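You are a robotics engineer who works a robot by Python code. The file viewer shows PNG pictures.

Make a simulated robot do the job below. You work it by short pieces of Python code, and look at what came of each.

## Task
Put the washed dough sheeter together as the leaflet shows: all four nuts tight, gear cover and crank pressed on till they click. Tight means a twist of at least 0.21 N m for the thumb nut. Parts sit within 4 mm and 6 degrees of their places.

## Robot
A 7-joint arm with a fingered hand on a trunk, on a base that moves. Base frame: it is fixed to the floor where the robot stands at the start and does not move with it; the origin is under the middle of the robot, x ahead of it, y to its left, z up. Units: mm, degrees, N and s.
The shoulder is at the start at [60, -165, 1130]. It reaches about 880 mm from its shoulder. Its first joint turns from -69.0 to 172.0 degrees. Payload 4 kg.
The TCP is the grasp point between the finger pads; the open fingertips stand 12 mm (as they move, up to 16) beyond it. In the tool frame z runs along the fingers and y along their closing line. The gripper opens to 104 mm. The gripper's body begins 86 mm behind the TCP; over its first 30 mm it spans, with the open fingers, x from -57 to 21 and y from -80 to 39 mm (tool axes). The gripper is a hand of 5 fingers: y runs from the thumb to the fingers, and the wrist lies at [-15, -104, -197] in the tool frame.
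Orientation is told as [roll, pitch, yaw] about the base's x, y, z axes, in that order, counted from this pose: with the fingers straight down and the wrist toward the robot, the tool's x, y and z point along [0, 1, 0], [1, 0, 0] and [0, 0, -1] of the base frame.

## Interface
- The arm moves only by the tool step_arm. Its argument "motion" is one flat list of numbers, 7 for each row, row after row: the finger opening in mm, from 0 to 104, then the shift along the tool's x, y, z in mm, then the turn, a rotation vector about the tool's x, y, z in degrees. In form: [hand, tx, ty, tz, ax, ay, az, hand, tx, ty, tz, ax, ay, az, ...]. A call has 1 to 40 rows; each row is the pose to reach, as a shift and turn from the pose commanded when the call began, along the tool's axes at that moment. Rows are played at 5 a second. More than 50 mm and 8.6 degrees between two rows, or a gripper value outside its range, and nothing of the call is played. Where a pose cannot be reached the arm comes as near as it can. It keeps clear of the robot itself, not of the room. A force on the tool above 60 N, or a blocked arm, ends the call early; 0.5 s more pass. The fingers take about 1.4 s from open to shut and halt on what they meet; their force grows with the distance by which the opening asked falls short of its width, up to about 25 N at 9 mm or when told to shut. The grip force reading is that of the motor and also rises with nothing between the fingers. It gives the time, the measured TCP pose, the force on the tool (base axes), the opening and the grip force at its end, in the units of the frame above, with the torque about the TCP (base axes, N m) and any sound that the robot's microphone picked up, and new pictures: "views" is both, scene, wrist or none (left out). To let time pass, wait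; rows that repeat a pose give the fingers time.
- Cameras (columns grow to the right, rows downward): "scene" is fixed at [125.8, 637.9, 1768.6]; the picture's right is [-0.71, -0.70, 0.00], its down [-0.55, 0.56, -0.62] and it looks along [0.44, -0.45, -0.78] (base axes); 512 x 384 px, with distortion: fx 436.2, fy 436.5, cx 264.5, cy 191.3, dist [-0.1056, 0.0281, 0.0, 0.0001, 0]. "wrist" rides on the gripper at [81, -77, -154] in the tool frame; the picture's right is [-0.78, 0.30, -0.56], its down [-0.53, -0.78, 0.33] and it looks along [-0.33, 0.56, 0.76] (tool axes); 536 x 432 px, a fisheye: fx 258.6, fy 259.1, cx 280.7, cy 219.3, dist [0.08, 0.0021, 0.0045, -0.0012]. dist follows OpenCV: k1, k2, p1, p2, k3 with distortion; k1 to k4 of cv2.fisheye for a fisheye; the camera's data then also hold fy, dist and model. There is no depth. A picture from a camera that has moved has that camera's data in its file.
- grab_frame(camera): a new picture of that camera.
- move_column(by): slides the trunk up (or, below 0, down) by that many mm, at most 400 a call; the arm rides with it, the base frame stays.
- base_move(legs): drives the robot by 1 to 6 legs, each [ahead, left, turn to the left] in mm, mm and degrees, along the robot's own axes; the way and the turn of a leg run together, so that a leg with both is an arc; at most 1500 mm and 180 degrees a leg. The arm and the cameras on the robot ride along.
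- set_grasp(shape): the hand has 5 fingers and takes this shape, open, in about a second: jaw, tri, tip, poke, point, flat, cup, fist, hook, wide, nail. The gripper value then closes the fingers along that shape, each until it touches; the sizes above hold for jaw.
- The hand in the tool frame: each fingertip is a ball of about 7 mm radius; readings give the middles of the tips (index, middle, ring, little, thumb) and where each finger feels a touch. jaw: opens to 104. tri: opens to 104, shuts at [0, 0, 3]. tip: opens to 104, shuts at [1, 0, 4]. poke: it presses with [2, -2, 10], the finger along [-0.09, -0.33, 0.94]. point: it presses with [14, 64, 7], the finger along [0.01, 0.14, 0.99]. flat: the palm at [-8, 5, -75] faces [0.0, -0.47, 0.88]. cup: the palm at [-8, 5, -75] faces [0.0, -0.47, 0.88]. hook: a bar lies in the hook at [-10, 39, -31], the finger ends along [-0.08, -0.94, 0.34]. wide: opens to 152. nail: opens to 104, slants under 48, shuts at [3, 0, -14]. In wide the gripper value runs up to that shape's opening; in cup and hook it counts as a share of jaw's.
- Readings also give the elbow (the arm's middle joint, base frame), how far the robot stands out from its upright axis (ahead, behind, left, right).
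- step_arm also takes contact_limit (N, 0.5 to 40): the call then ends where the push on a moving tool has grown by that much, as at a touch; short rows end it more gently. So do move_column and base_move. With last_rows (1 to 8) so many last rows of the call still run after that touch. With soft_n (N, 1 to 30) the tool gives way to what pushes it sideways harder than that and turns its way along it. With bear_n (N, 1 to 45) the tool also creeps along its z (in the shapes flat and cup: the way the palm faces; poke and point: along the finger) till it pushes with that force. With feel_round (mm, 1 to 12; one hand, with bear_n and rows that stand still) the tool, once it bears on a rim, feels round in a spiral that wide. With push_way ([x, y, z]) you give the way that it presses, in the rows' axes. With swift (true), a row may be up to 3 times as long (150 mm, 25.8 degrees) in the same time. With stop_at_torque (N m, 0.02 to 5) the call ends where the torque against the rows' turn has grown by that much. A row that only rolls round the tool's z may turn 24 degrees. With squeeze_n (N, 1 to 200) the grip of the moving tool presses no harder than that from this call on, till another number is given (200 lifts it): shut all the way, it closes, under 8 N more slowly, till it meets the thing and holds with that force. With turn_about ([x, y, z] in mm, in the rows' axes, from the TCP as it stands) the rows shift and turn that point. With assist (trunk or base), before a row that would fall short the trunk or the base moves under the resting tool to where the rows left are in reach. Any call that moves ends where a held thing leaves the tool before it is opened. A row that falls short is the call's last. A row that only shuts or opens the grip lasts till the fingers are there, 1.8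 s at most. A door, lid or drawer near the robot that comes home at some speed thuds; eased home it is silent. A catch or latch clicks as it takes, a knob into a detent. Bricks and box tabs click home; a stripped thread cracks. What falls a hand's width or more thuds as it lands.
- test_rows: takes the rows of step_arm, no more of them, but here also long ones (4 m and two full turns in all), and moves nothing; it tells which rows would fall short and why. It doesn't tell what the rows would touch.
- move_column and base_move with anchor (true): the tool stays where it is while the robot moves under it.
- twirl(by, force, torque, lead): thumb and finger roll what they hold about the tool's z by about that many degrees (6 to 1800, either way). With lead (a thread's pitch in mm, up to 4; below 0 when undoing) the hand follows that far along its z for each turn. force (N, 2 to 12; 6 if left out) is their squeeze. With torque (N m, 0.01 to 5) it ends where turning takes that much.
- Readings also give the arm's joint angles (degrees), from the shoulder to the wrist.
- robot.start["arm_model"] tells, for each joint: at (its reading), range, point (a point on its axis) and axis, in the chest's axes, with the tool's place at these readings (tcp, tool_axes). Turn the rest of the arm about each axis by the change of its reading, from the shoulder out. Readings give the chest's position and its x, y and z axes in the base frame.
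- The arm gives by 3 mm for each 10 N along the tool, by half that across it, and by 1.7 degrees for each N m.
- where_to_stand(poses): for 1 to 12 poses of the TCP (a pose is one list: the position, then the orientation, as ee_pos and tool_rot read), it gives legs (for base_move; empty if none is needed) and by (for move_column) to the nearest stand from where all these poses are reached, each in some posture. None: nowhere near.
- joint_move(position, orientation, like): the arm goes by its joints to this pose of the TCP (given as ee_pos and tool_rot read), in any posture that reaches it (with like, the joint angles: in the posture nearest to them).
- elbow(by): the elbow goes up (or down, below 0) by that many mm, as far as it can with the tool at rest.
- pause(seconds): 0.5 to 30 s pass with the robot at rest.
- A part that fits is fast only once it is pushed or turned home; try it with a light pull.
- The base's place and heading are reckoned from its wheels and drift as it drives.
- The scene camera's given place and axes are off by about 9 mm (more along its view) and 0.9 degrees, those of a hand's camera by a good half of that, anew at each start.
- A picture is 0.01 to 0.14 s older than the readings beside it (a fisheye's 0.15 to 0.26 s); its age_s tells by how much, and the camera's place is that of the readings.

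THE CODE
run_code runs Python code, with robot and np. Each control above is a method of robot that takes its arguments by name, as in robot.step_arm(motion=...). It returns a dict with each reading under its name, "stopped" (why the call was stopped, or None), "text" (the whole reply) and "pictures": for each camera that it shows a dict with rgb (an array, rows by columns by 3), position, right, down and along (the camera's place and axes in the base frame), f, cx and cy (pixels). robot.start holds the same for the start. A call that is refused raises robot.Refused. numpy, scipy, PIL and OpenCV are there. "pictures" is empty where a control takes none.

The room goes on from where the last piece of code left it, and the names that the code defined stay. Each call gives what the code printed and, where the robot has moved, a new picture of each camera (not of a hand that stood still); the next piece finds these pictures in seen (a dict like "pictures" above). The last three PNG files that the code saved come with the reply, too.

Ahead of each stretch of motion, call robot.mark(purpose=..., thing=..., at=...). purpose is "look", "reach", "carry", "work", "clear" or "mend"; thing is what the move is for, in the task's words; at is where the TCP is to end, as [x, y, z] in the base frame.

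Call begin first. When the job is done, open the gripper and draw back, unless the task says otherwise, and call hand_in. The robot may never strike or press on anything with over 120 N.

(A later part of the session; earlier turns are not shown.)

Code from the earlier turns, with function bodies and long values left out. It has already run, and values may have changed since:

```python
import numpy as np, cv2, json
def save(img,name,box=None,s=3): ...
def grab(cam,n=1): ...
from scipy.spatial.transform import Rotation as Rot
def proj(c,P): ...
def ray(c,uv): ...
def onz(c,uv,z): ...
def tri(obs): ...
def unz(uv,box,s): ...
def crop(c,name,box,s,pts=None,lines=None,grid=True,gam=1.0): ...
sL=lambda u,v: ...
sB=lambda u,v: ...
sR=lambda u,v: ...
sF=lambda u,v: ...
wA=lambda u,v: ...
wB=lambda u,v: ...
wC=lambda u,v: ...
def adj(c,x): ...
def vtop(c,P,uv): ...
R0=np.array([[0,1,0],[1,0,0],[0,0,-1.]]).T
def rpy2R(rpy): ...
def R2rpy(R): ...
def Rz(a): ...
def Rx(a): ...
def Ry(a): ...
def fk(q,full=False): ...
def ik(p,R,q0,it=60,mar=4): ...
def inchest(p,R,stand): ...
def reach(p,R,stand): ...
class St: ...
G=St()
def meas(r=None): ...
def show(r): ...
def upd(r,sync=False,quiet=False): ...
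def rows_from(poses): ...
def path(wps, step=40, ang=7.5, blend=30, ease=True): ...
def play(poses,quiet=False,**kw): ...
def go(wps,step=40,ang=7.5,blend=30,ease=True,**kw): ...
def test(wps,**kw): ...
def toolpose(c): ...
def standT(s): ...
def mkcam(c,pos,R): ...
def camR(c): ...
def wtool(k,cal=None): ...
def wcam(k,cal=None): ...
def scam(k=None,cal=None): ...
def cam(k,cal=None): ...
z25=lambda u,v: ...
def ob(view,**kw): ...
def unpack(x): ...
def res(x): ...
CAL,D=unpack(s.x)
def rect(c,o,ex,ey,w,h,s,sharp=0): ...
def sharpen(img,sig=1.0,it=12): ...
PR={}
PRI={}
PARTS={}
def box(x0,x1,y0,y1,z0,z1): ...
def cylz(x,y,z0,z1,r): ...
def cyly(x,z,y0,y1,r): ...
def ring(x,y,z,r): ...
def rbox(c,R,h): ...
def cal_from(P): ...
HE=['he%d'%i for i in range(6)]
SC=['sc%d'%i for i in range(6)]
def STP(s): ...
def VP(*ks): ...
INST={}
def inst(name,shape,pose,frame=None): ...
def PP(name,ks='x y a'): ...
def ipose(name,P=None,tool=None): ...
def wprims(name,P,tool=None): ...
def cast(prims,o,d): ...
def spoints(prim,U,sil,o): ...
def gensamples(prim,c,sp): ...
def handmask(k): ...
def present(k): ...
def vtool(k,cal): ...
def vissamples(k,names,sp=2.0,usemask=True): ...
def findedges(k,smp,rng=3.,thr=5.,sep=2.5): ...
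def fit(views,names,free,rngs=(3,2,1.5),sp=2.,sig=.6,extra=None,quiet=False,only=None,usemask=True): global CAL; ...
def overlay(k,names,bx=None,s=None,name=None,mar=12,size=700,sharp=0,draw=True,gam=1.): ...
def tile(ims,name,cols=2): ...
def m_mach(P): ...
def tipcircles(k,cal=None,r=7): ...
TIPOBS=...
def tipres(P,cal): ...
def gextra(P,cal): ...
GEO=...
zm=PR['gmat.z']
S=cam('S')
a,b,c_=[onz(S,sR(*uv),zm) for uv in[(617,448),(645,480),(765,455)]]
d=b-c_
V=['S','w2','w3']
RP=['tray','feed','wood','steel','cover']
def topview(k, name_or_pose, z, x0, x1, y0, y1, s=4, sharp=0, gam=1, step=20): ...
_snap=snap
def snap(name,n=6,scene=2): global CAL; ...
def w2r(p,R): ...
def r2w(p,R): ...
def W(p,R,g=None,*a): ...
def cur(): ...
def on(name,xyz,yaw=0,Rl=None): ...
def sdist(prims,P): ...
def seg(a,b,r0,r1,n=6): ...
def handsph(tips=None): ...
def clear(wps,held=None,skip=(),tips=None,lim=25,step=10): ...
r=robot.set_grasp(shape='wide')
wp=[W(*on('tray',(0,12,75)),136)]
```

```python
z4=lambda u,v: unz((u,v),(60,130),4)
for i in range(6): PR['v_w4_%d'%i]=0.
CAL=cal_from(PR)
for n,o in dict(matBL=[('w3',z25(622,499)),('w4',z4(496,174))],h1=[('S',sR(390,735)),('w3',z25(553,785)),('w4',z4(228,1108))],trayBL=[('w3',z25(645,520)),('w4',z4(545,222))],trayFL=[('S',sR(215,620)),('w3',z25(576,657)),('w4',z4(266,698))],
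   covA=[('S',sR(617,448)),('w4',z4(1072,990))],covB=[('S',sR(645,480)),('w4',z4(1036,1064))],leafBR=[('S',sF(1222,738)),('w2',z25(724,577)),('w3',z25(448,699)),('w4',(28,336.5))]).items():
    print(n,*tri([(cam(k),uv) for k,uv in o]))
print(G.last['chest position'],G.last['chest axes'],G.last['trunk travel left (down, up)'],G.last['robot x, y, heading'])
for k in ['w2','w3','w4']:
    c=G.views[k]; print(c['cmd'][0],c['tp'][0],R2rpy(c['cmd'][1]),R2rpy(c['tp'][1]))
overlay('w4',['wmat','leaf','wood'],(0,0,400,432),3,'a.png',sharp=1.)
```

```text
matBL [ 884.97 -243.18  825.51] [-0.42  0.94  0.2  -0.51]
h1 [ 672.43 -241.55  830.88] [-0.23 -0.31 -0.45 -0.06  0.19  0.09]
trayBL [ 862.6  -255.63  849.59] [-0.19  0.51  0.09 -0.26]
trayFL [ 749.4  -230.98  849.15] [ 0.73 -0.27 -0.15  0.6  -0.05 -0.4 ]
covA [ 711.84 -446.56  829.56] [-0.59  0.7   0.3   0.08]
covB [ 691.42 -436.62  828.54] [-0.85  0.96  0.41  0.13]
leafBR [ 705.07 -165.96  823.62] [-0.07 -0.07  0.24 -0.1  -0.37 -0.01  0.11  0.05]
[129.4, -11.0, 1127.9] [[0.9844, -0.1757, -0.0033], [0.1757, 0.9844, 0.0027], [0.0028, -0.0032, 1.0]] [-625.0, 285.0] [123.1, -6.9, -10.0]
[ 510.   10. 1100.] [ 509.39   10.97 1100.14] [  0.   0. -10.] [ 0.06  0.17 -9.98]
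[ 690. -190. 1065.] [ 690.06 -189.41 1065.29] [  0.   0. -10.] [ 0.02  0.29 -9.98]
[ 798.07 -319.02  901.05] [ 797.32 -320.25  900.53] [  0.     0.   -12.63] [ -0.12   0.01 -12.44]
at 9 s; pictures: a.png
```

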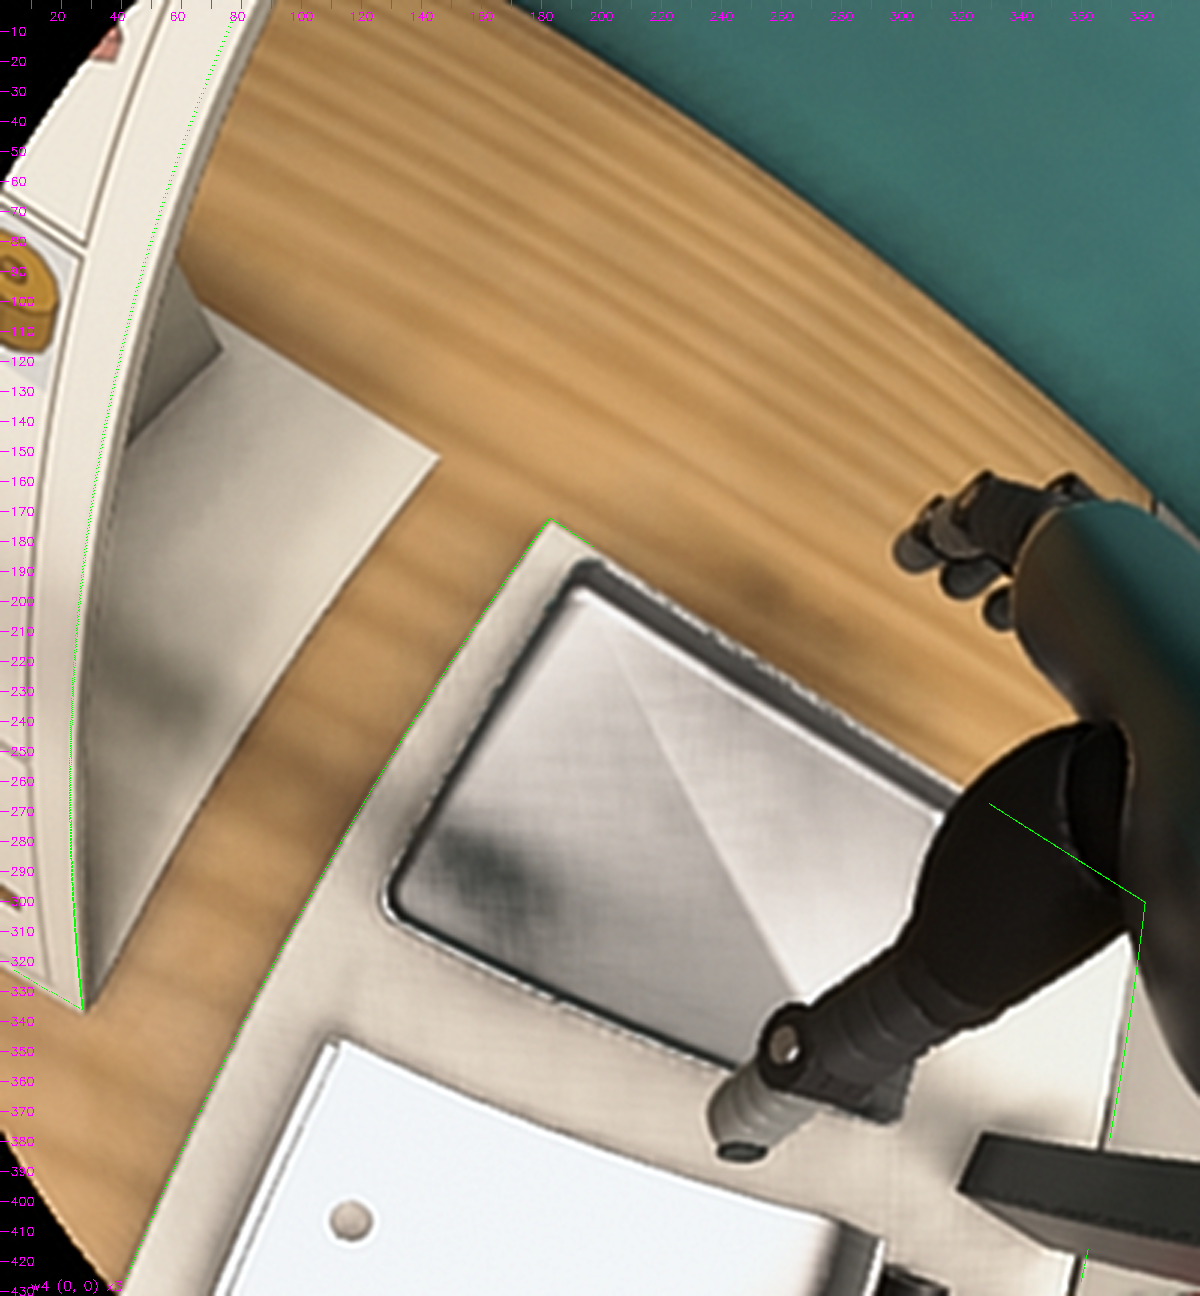

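```python
PR.update({'tray.x':788.2,'tray.y':-325.5,'th':22,'tx':59.5,'ty':85,'feed.x':659.5,'feed.y':-300.6,'fx':42,'fy':84,'fh':22,'ft':4,'fhr':4.5,'cover.x':688,'cover.y':-466,'cvh':158})
PRI['lt']=(3,2); PR['lt']=3.; PARTS['leaf']=lambda P:[box(0,P['lt'],-P['lw'],P['lw'],0,P['lh'])]
V=['S','w2','w3','w4']
fit(V,['tray','feed','cover'],PP('tray')+PP('feed')+PP('cover')+'tx ty th tw fx fy fh ft fw fhr cvx cvy cvh'.split(),rngs=(3,2,1.5))
fit(['S','w0','w1','w2','w3','w4'],G.scene0,HE+SC+STP(0)+VP('w0','w1','w2','w3','w4')+GEO+PP('tray')+PP('feed')+PP('cover')+PP('wood','x y z a')+PP('steel','x y z a')+'tx ty th cvh lt'.split(),sp=3,extra=gextra,rngs=(2,1.5))
for n in['tray','feed','cover']: PR[n+'.z']=PR['wmat.z']
tile([overlay('w4',RP,(90,170,380,432),3,sharp=1.),overlay('S',RP,(300,40,410,145),7)],'a.png')
```

```text
tray.x=789.22(0.15) tray.y=-325.26(0.49) tray.a=-12.36(0.09) feed.x=659.16(0.15) feed.y=-300.18(0.29) feed.a=-12.61(0.10) cover.x=687.98(0.14) cover.y=-467.99(0.48) cover.a=64.01(0.32) tx=61.67(0.14) ty=85.36(0.50) th=20.78(0.31) tw=3.53(0.15) fx=40.69(0.14) fy=84.33(0.31) fh=22.73(0.86) ft=5.00(0.69) fw=3.60(0.18) fhr=5.20(0.23) cvx=28.82(0.46) cvy=12.20(0.11) cvh=161.05(0.94)
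{'S': (554, 0.35), 'w2': (91, 0.34), 'w3': (596, 0.46), 'w4': (1293, 0.26)}
he0=-2.23(0.51) he1=-0.25(0.52) he2=1.16(0.62) he3=-0.06(0.06) he4=0.09(0.05) he5=0.29(0.07) sc0=-6.38(1.60) sc1=8.42(1.71) sc2=27.11(1.60) sc3=0.59(0.08) sc4=-0.52(0.08) sc5=0.59(0.07) st0_0=2.99(0.99) st0_1=-1.14(1.01) st0_2=-0.40(0.11) v_w0_0=0.01(0.55) v_w0_1=-0.01(0.55) v_w0_2=-0.60(0.48) v_w0_3=0.01(0.05) v_w0_4=0.11(0.05) v_w0_5=0.01(0.07) v_w1_0=0.41(0.45) v_w1_1=1.12(0.46) v_w1_2=-0.56(0.42) v_w1_3=0.11(0.05) v_w1_4=0.09(0.05) v_w1_5=0.01(0.05) v_w2_0=0.21(0.35) v_w2_1=-0.08(0.37) v_w2_2=-0.23(0.36) v_w2_3=0.02(0.05) v_w2_4=0.09(0.05) v_w2_5=0.03(0.05) v_w3_0=-0.33(0.36) v_w3_1=-0.19(0.35) v_w3_2=0.35(0.35) v_w3_3=0.07(0.05) v_w3_4=0.11(0.06) v_w3_5=0.08(0.04) v_w4_0=0.59(0.43) v_w4_1=0.06(0.43) v_w4_2=1.25(0.42) v_w4_3=-0.01(0.06) v_w4_4=0.04(0.06) v_w4_5=-0.01(0.06) mach.x=580.92(0.61) mach.y=91.17(0.64) mach.z=830.77(0.69) mach.a=-11.11(0.10) leaf.x=742.95(0.65) leaf.y=41.80(0.65) leaf.z=823.93(0.62) leaf.ry=29.32(0.11) leaf.a=-10.27(0.09) gmat.x=755.15(1.13) gmat.y=425.93(0.90) gmat.z=826.63(0.85) gmat.a=-9.60(0.09) wmat.x=636.44(0.66) wmat.y=-348.54(0.90) wmat.z=826.72(0.85) wmat.a=-12.33(0.08) rdx=36.02(0.12) rdy=110.52(0.20) rr=3.47(0.07) px0=-84.05(0.44) px1=85.77(0.35) py0=-135.58(0.36) py1=160.54(0.36) pox=70.38(0.30) poy=60.24(0.17) por=8.49(0.15) lw=210.89(0.24) lh=301.26(0.38) gw=154.07(0.31) gl=220.11(0.56) ww=156.60(0.49) wl=220.57(0.34) tray.x=790.59(0.61) tray.y=-325.18(0.70) tray.a=-12.38(0.14) feed.x=659.98(0.60) feed.y=-300.16(0.64) feed.a=-12.57(0.15) cover.x=688.51(0.66) cover.y=-469.17(1.00) cover.a=63.77(0.26) wood.x=540.04(0.65) wood.y=-329.24(0.76) wood.z=854.32(0.97) wood.a=-12.41(0.17) steel.x=463.15(0.71) steel.y=-304.62(0.88) steel.z=852.47(1.15) steel.a=-12.47(0.24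) tx=61.99(0.20) ty=85.20(0.39) th=20.76(0.38) cvh=159.92(1.36) lt=0.03(0.10)
{'S': (1851, 0.19), 'w0': (804, 0.19), 'w1': (1190, 0.14), 'w2': (1817, 0.17), 'w3': (1743, 0.19), 'w4': (1284, 0.19)}
at 9 s; pictures: a.png
```

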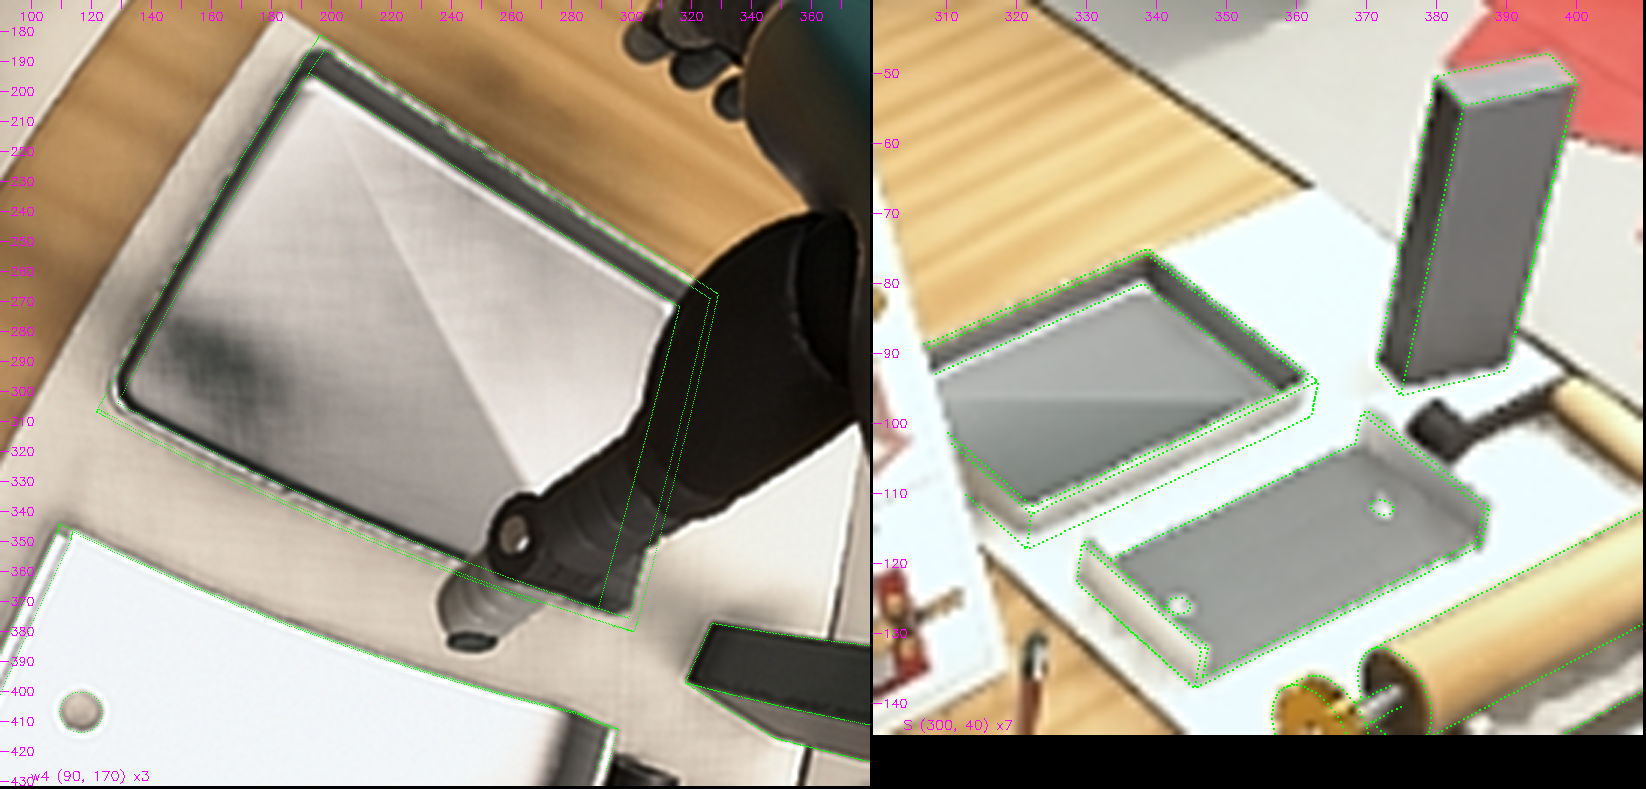

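```python
PR.update({'tx':60,'tw':2.5,'th':20,'tray.x':790.2})
wp=[W(*on('tray',(0,12,12)),136)]; clear(wp)
r=go(wp,step=22,contact_limit=8)
def grip(g,n=1,**kw): return play([(G.p.copy(),G.R.copy(),g)]*n,**kw)
if not r['stopped']:
    r=grip(108,2,squeeze_n=15); print(r['fingertips'])
    snap('w5')
```

```text
clearance {'wmat/fing': (10.7, '7/7'), 'wmat/thumb': (9.7, '7/7'), 'tray/fing': (4.5, '7/7'), 'tray/thumb': (5.1, '7/7'), 'feed/thumb': (15.3, '7/7')}
time_s:12.3 | ee_pos:[791.2, -311.6, 840.4] | tool_rot:[0.0, 0.2, -12.0] | ft_force:[-0.8, 0.4, 0.9] | torque:[0.03, 0.1, -0.02] | finger_gap:135.7 | grip_force:0.1 | joint angles:[94.4, 36.5, -113.9, 74.5, -112.3, 44.4, -124.7]   {'touch': [None, None, None, None, [0.1, -67.1, -7.5]], "joints allow a turn about the tool's z of": [90.0, -20.0]}
time_s:14.0 | ee_pos:[791.2, -311.7, 840.9] | tool_rot:[0.0, 0.1, -12.0] | ft_force:[-1.7, 0.2, 1.3] | torque:[0.03, 0.0, 0.0] | finger_gap:117.5 | grip_force:12.7 | joint angles:[94.4, 36.6, -113.8, 74.5, -112.3, 44.3, -124.7]   {'mean force': [-1.0, 0.29, 1.35], 'touch': [[7.0, 60.5, -8.1], [-10.7, 60.2, -0.1], [-26.8, 59.7, -4.4], None, [1.5, -59.1, -7.0]], "joints allow a turn about the tool's z of": [90.0, -20.0]}
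[[5.9, 67.5, -1.7], [-10.9, 66.6, -0.1], [-28.0, 64.8, -1.6], [-42.6, 55.1, -17.8], [0.8, -65.4, -2.5]]
at 14 s; pictures: scene, wrist
```

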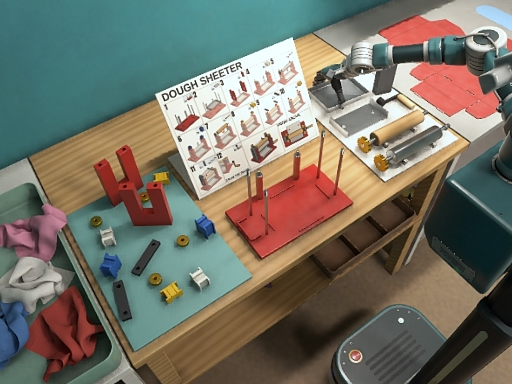

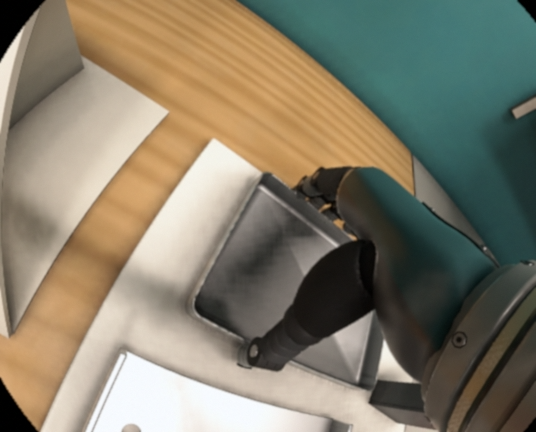

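```python
print(G.last['text'])
old={k:PR[k] for k in PP('tray')}
fit(['w5'],['feed','wmat','leaf','cover'],VP('w5'))
fit(['w5','S:w5'],['tray'],PP('tray')); print(old)
print(wtool('w5')[0],G.views['w5']['cmd'][0])
tile([overlay('w5',RP,(90,130,400,432),3,sharp=1.),overlay('S:w5',RP,(300,40,410,145),7)],'a.png')
tile([crop(cam(k),None,(300,65,370,125),10) for k in['S','S:w5']],'b.png')
```

```text
time_s: 14.0
ee_pos: [791.2, -311.7, 840.9]
tool_rot: [0.0, 0.1, -12.0]
ft_force: [-1.7, 0.2, 1.3]
mean force: [-1.0, 0.29, 1.35]
torque: [0.03, 0.0, 0.0]
finger_gap: 117.5
grip_force: 12.7
shape: wide
fingertips: [[5.9, 67.5, -1.7], [-10.9, 66.6, -0.1], [-28.0, 64.8, -1.6], [-42.6, 55.1, -17.8], [0.8, -65.4, -2.5]]
touch: [[7.0, 60.5, -8.1], [-10.7, 60.2, -0.1], [-26.8, 59.7, -4.4], -, [1.5, -59.1, -7.0]]
joint angles: [94.4, 36.6, -113.8, 74.5, -112.3, 44.3, -124.7]
elbow: [399.5, -416.3, 1141.5]
joints allow a turn about the tool's z of: [90.0, -20.0]
trunk travel left (down, up): [-625.0, 285.0]
robot x, y, heading: [123.1, -6.9, -10.0]
stands out: [790.0, 240.0, 240.0, 434.0]
chest position: [127.0, -9.4, 1128.3]
chest axes: [[0.9844, -0.1758, -0.0027], [0.1758, 0.9844, 0.0026], [0.0022, -0.003, 1.0]]
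v_w5_0=0.55(0.08) v_w5_1=-0.94(0.06) v_w5_2=1.81(0.18) v_w5_3=-0.08(0.05) v_w5_4=-0.01(0.05) v_w5_5=0.21(0.03)
{'w5': (1055, 0.4)}
tray.x=790.23(0.18) tray.y=-324.89(0.72) tray.a=-12.07(0.11)
{'w5': (422, 0.66), 'S:w5': (123, 0.55)}
{'tray.x': 790.2, 'tray.y': -325.1823638065692, 'tray.a': -12.382873212738325}
[ 792.04 -313.91  842.  ] [ 792.97 -312.18  838.72]
at 14 s; pictures: a.png, b.png
```

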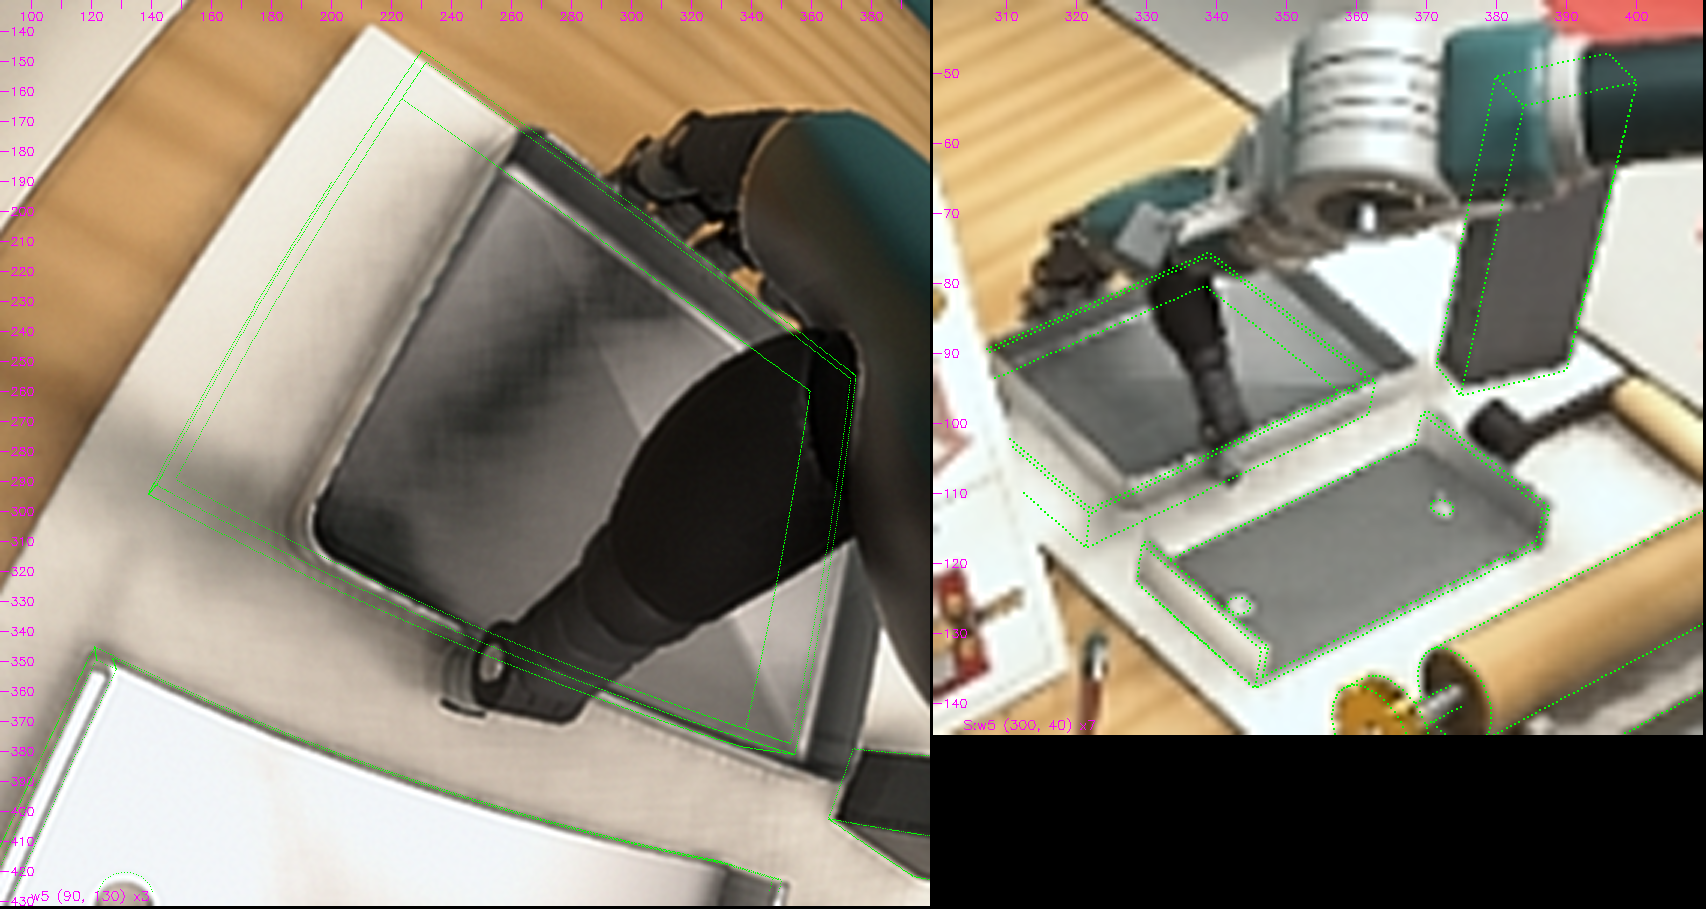

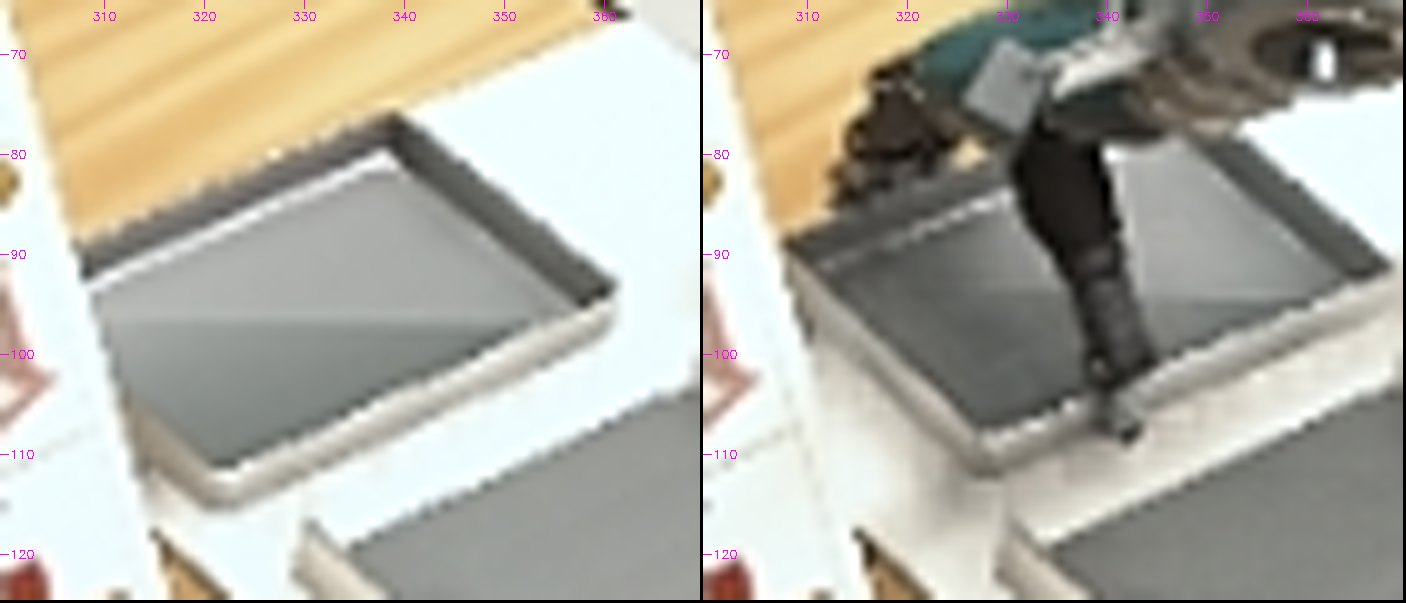

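```python
G.views['w5']['inst']=['mach','leaf','gmat','wmat','tray2','feed','wood','steel','cover']
p,R=ipose('tray'); q=p+R@[0,-33,0]; inst('tray2','tray',[*q,0,0,PR['tray.a']])
PR['tray.x'],PR['tray.y'],PR['tray.a']=790.2,-325.2,-12.38
fit(['w5','S:w5'],['tray2'],PP('tray2'),rngs=(4,3,2,1.5))
p,R=wtool('w5'); print((ipose('tray2')[0]-p)@R)
print(G.log[-2][0]['text'])
tile([overlay('w5',['tray2','cover'],(160,140,400,432),3,sharp=1.),overlay('S:w5',['tray2','cover'],(300,40,410,145),7)],'a.png')
```

```text
tray2.x=782.86(0.10) tray2.y=-356.08(0.12) tray2.a=-12.26(0.09)
{'w5': (593, 0.72), 'S:w5': (177, 0.42)}
[-43.13  -0.23  15.36]
time_s: 12.3
ee_pos: [791.2, -311.6, 840.4]
tool_rot: [0.0, 0.2, -12.0]
ft_force: [-0.8, 0.4, 0.9]
torque: [0.03, 0.1, -0.02]
finger_gap: 135.7
grip_force: 0.1
shape: wide
fingertips: [[6.0, 75.3, -8.5], [-10.5, 74.8, -7.1], [-26.9, 75.7, -9.6], [-42.6, 71.2, -29.6], [0.6, -74.6, -8.2]]
touch: [-, -, -, -, [0.1, -67.1, -7.5]]
joint angles: [94.4, 36.5, -113.9, 74.5, -112.3, 44.4, -124.7]
elbow: [403.2, -414.0, 1141.2]
joints allow a turn about the tool's z of: [90.0, -20.0]
trunk travel left (down, up): [-625.0, 285.0]
robot x, y, heading: [123.0, -6.9, -10.0]
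stands out: [799.0, 240.0, 240.0, 433.0]
chest position: [128.9, -10.7, 1128.0]
chest axes: [[0.9844, -0.1758, -0.0029], [0.1758, 0.9844, 0.0025], [0.0024, -0.003, 1.0]]
at 14 s; pictures: a.png
```

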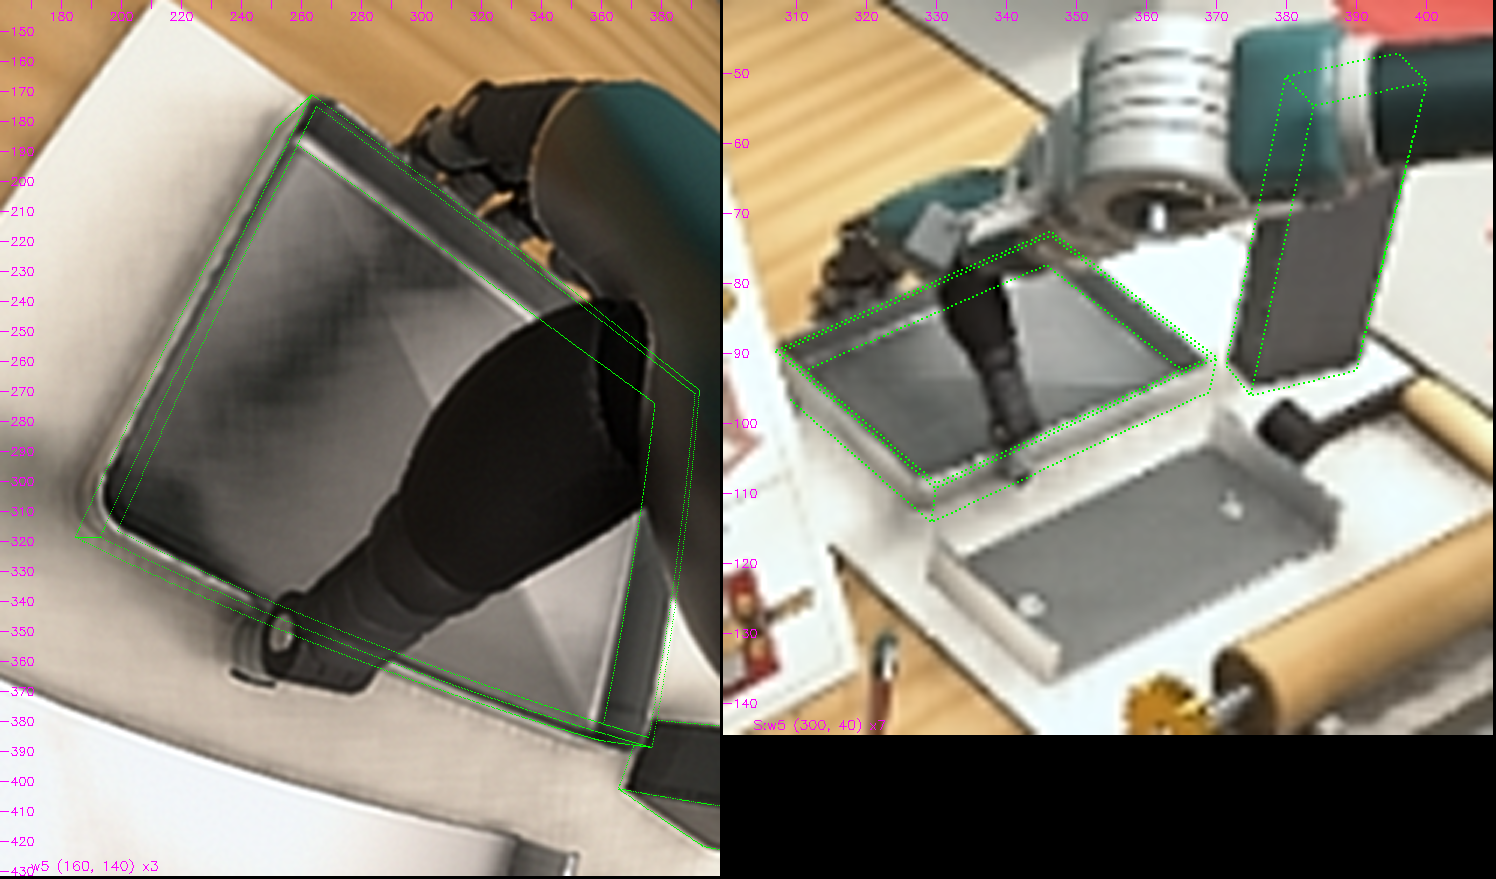

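```python
fit(['w5','S:w5'],['tray2'],PP('tray2','x y z rx ry a'),rngs=(3,2,1.5))
G.scene=[n if n!='tray' else 'tray2' for n in G.scene]
robot.mark(purpose='mend',thing='drip tray',at=[785,-346,839])
p,R=cur()
r=grip(148,2); print(r['fingertips'])
c=snap('w6')
PR['tray2.rx']=PR['tray2.ry']=0; PR['tray2.z']=PR['wmat.z']
fit(['w6'],['feed','wmat','leaf','cover'],VP('w6'))
fit(['w6','S:w6'],['tray2'],PP('tray2'),rngs=(4,3,2,1.5))
tile([overlay('w6',['tray2','cover'],(160,140,400,432),3,sharp=1.),overlay('S:w6',['tray2','cover'],(300,40,410,145),7)],'a.png')
```

```text
tray2.x=783.10(0.22) tray2.y=-355.97(0.30) tray2.z=825.00(0.42) tray2.rx=-0.51(0.27) tray2.ry=-1.31(0.41) tray2.a=-12.74(0.11)
{'w5': (490, 0.56), 'S:w5': (140, 0.38)}
time_s:15.6 | ee_pos:[793.0, -312.9, 839.8] | tool_rot:[0.0, 0.0, -12.0] | ft_force:[-0.3, 0.5, 0.2] | torque:[-0.01, 0.05, -0.02] | finger_gap:148.2 | grip_force:0.0 | joint angles:[94.4, 36.6, -113.9, 74.6, -112.6, 44.3, -124.4]   {'mean force': [-0.33, -0.07, 0.82], "joints allow a turn about the tool's z of": [90.0, -20.0]}
[[5.9, 81.0, -13.5], [-10.7, 81.5, -10.9], [-27.6, 81.8, -14.8], [-44.7, 73.3, -33.3], [0.2, -81.8, -12.7]]
v_w6_0=0.12(0.07) v_w6_1=-0.51(0.05) v_w6_2=2.06(0.15) v_w6_3=-0.10(0.05) v_w6_4=-0.02(0.05) v_w6_5=0.21(0.03)
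{'w6': (1081, 0.47)}
tray2.x=782.77(0.10) tray2.y=-354.74(0.10) tray2.a=-13.52(0.09)
{'w6': (702, 0.69), 'S:w6': (190, 0.38)}
at 16 s; pictures: scene, wrist, a.png
```

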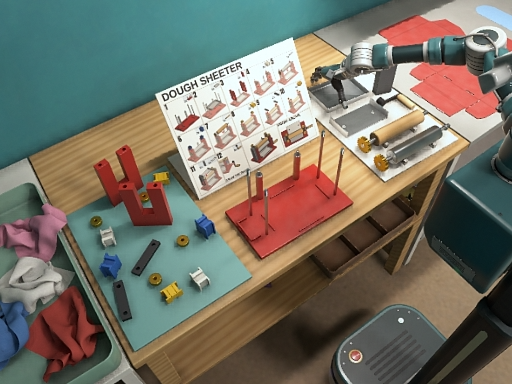

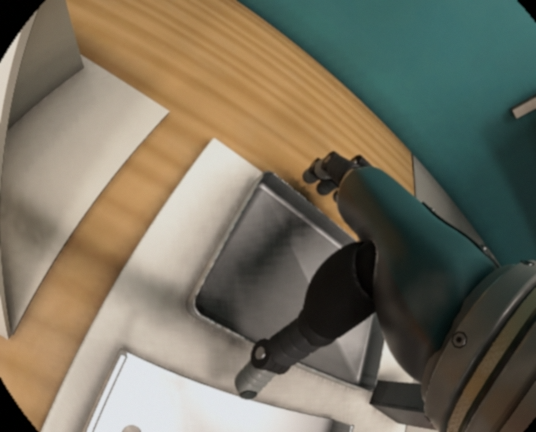

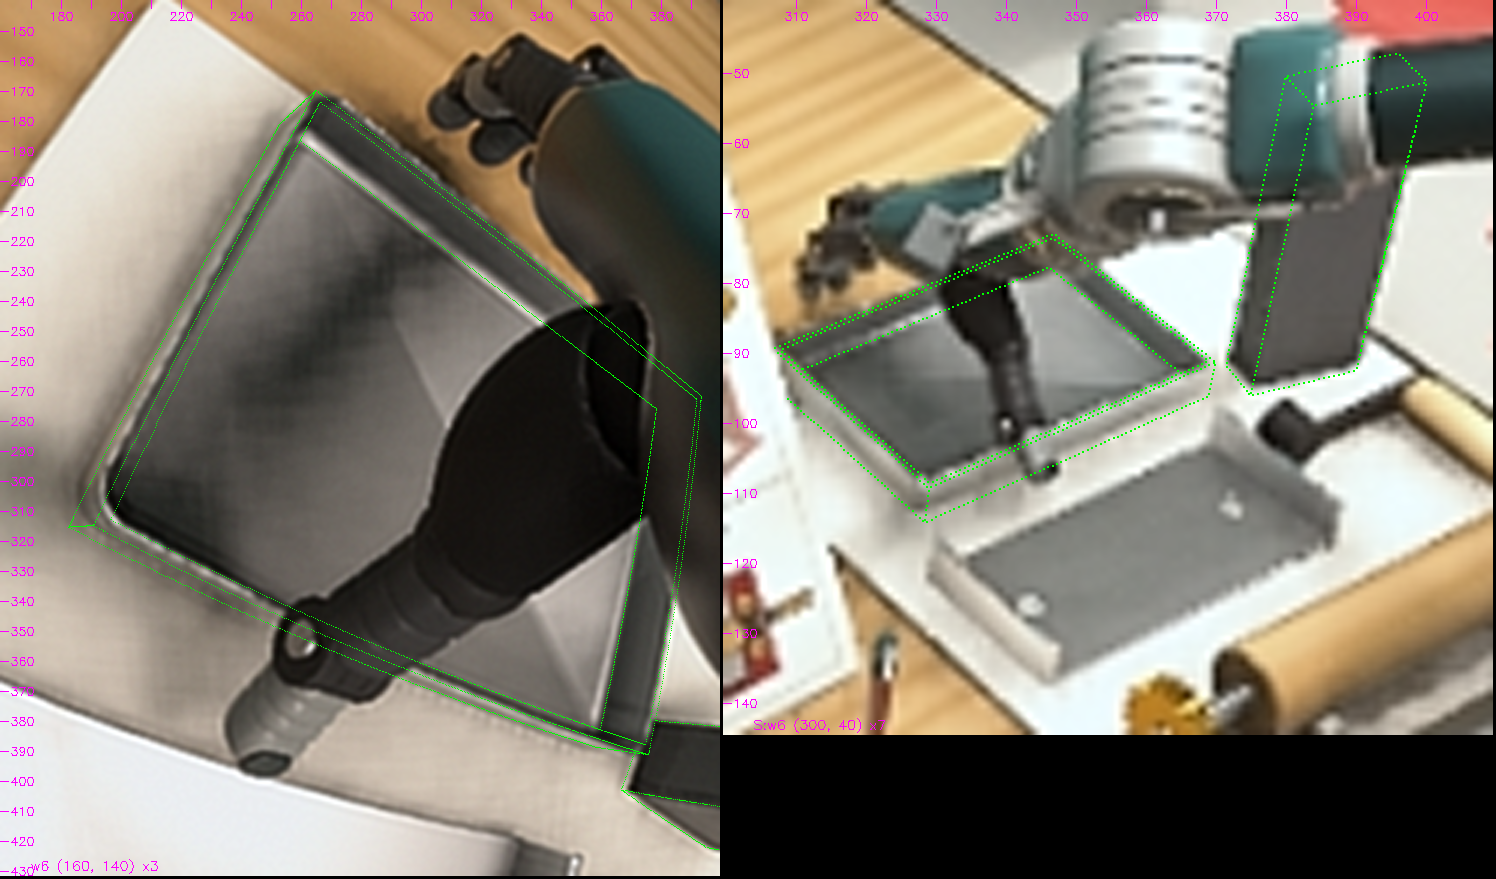

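```python
PR['tray2.a']=-12.8; PR['tray2.x']+=.5
wp=[W(*on('tray2',(0,10,11)),148)]; clear(wp)
go(wp,step=16)
c=snap('w7',4)
old=np.array([PR[k] for k in PP('tray2')])
fit(['w7','S:w7'],['tray2'],PP('tray2'),rngs=(3,2,1.5))
tile([overlay('w7',['tray2','cover'],(100,130,400,432),3,sharp=1.),overlay('S:w7',['tray2','cover'],(300,40,410,145),7)],'a.png')
```

```text
clearance {'wmat/fing': (15.6, '4/4'), 'wmat/thumb': (16.2, '4/4'), 'tray2/fing': (14.5, '4/4'), 'tray2/thumb': (14.6, '4/4'), 'feed/thumb': (13.6, '4/4')}
time_s:16.9 | ee_pos:[784.3, -343.7, 837.8] | tool_rot:[-0.1, 0.1, -12.5] | ft_force:[-0.2, 0.2, 0.7] | torque:[-0.02, -0.01, -0.01] | finger_gap:148.3 | grip_force:0.1 | joint angles:[94.2, 39.8, -113.8, 74.3, -111.1, 42.9, -128.0]   {"joints allow a turn about the tool's z of": [90.0, -20.0]}
tray2.x=782.94(0.08) tray2.y=-354.44(0.11) tray2.a=-13.28(0.08)
{'w7': (657, 0.53), 'S:w7': (183, 0.41)}
at 17 s; pictures: scene, wrist, a.png
```

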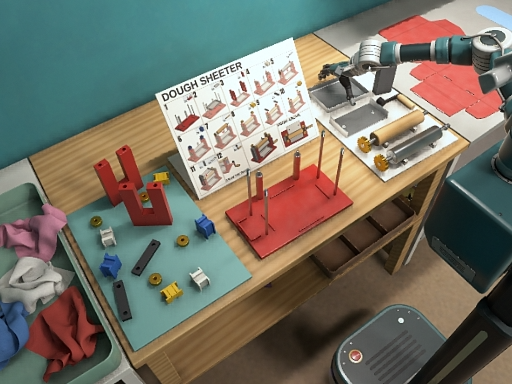

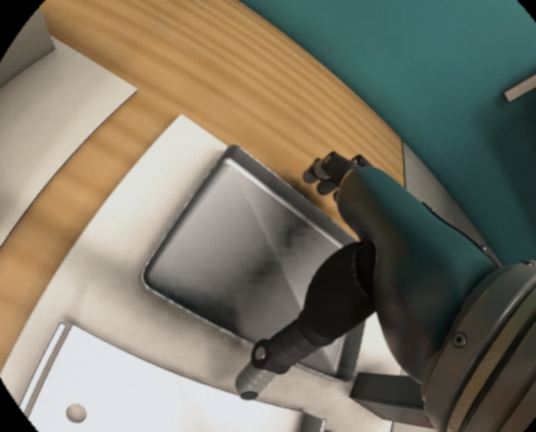

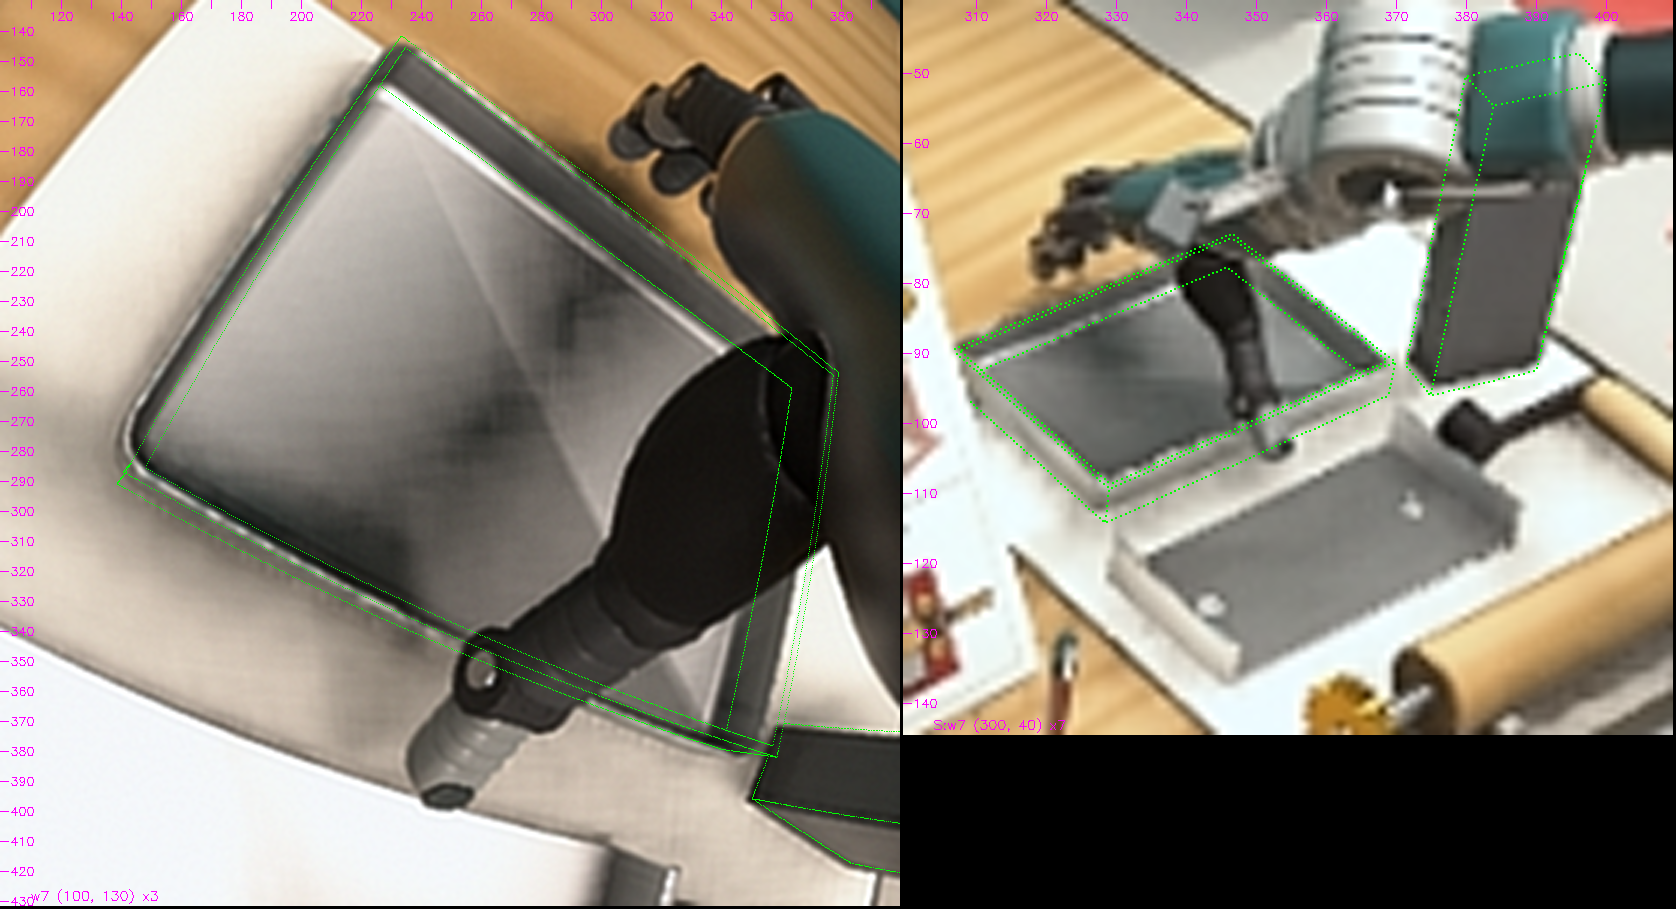

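```python
def attach(name,new,k):
    # make a copy of an instance that rides with the tool (pose given in upright tool axes)
    p,R=ipose(name); tp,tR=wtool(k); U=tR@R0.T
    inst(new,INST[name][0],[*(U.T@(p-tp)),*Rot.from_matrix(U.T@R).as_euler('xyz',degrees=True)],'tool')
    G.scene=[n for n in G.scene if n!=name]+[new]
def toolfor(held,p,R):
    # world tool pose that puts the held part at p,R
    q,Q=ipose(held,PR,(np.zeros(3),R0)); U=R@Q.T; return p-U@q,U@R0
def mp(xyz,yaw=0,fr='mach'):
    p,R=ipose(fr); return p+R@np.array(xyz,float),R@Rz(yaw)
robot.mark(purpose='reach',thing='drip tray',at=[785,-345,838])
r=grip(107,2,squeeze_n=14); print(r['fingertips'])
c=snap('w8',4)
fit(['w8','S:w8'],['tray2'],PP('tray2'),rngs=(4,3,2,1.5))
attach('tray2','trayH','w8'); print([PR[k] for k in PP('trayH','x y z a')])
overlay('w8',['tray2','cover'],(100,130,400,432),3,'a.png',sharp=1.)
p,R=cur()
pe,Re=toolfor('trayH',*mp((-10,0,40)))
wp=[W(p+[0,0,70],R,None,25),W([700,-285,1010],R),W([610,-150,1065],R),W(pe+[0,0,180],Re),W(pe,Re,None,30)]
clear(wp,'trayH',lim=40); test(wp)
```

```text
time_s:18.3 | ee_pos:[784.6, -342.7, 838.0] | tool_rot:[0.0, -0.3, -12.5] | ft_force:[-0.7, -0.8, 2.7] | torque:[-0.01, -0.11, 0.07] | finger_gap:120.1 | grip_force:11.7 | joint angles:[94.2, 39.8, -113.8, 74.4, -111.5, 42.8, -127.8] | STOP: stopped in row 2: the held thing left the tool; the commanded pose is now the measured one {'mean force': [-0.01, 0.11, 0.42], 'touch': [[7.3, 60.1, -9.0], [-11.4, 58.8, -0.1], [-27.6, 56.8, -5.2], None, [-0.5, -60.8, -8.2]], "joints allow a turn about the tool's z of": [90.0, -20.0], 'stopped in row 2': 'the held thing left the tool; the commanded pose is now the measured one'}
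[[5.9, 66.0, -0.8], [-10.6, 64.1, 0.0], [-28.1, 64.5, -1.7], [-43.4, 56.8, -20.4], [1.1, -64.9, -3.1]]
tray2.x=782.91(0.08) tray2.y=-353.40(0.11) tray2.a=-13.85(0.07)
{'w8': (609, 0.77), 'S:w8': (175, 0.42)}
[0.4014810053899229, -9.518659484571021, -10.872069409217216, -1.243516483592304]
clearance {'mach/fing': (15.5, '66/66'), 'mach/held': (12.0, '65/66'), 'wmat/fing': (29.6, '1/66'), 'wmat/thumb': (31.5, '1/66'), 'wmat/held': (25.3, '1/66'), 'feed/thumb': (34.9, '1/66'), 'feed/held': (29.3, '1/66'), 'cover/held': (20.7, '1/66')}
every row is in reach
fingertips at the last pose, as now bent (base frame): [[638.0, 97.0, 884.0], [633.0, 81.0, 883.0], [630.0, 64.0, 885.0], [621.0, 50.0, 902.0], [507.0, 114.0, 886.0]]
at 18 s; pictures: scene, wrist, a.png
```

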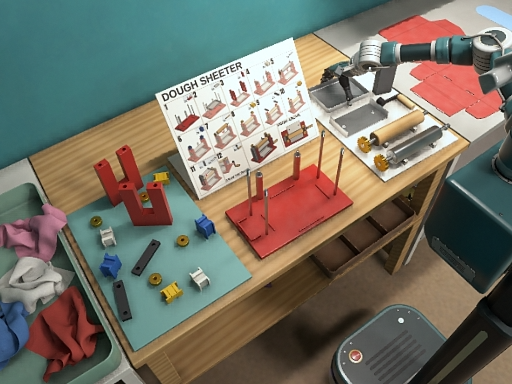

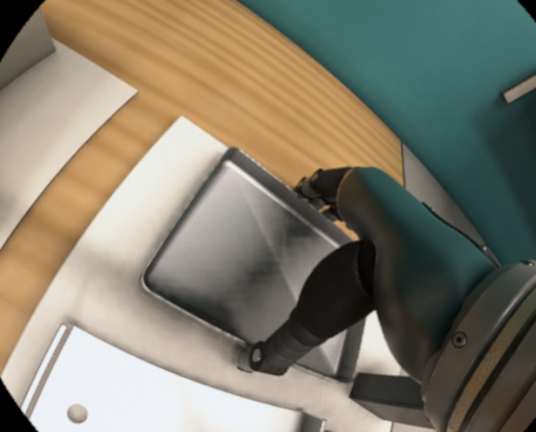

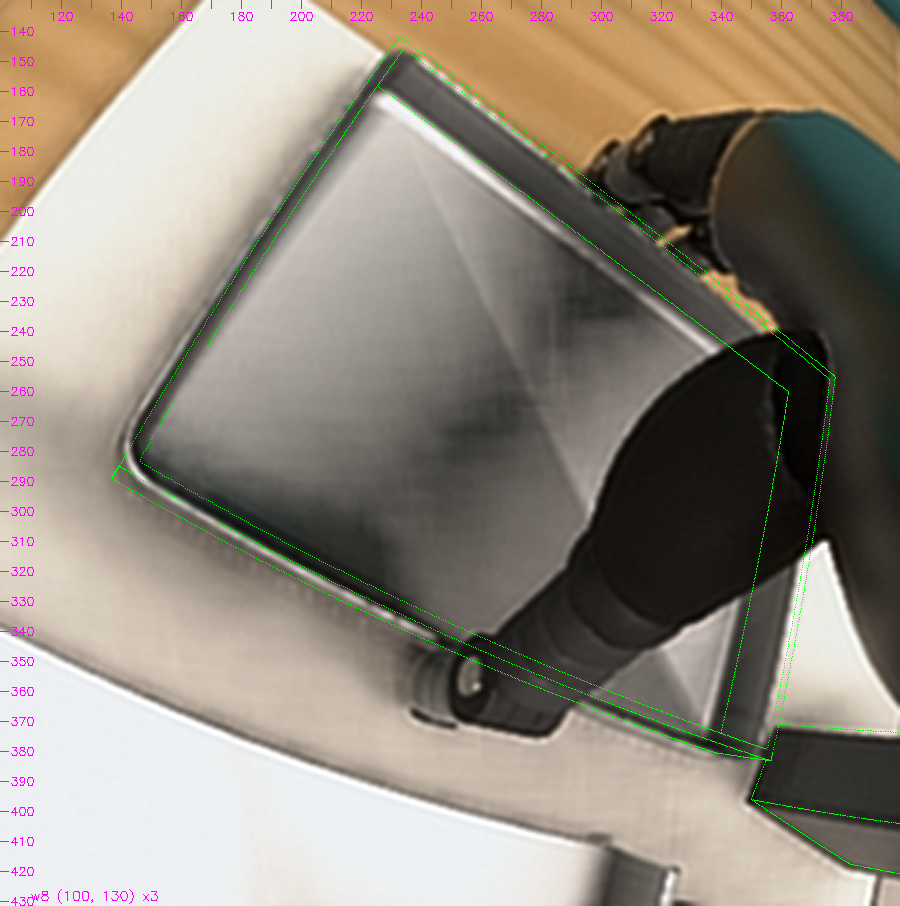

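```python
robot.mark(purpose='carry',thing='drip tray',at=list(map(float,pe-[0,0,40])))
p,R=cur(); G.grip=107.
r=go([W(p+[0,0,35],R,107)],step=14); print(r['fingertips'])
c=snap('w9',4)
fit(['w9','S:w9'],['trayH'],PP('trayH','x y z rx ry a'),rngs=(3,2,1.5))
tile([overlay('w9',['trayH'],(100,130,400,432),3,sharp=1.),overlay('S:w9',['trayH'],(300,40,410,145),7)],'a.png')
```

```text
time_s:19.6 | ee_pos:[786.8, -343.5, 873.4] | tool_rot:[0.0, 0.0, -12.5] | ft_force:[0.6, -0.3, -2.5] | torque:[0.0, -0.04, 0.01] | finger_gap:115.2 | grip_force:13.5 | joint angles:[97.4, 40.7, -112.6, 75.7, -108.6, 46.3, -130.3]   {'touch': [[6.9, 60.1, -8.3], [-10.7, 60.1, 1.0], [-28.0, 59.4, -4.4], None, [1.0, -60.2, -7.3]], "joints allow a turn about the tool's z of": [100.0, -20.0]}
[[7.3, 66.8, -1.3], [-11.3, 65.0, 1.3], [-27.1, 63.9, -2.5], [-43.3, 56.9, -19.7], [1.6, -64.5, -2.3]]
trayH.x=1.27(0.15) trayH.y=-8.35(0.16) trayH.z=-13.44(0.33) trayH.rx=1.58(0.26) trayH.ry=-0.55(0.23) trayH.a=-0.84(0.10)
{'w9': (677, 0.5), 'S:w9': (188, 0.66)}
at 20 s; pictures: scene, wrist, a.png
```

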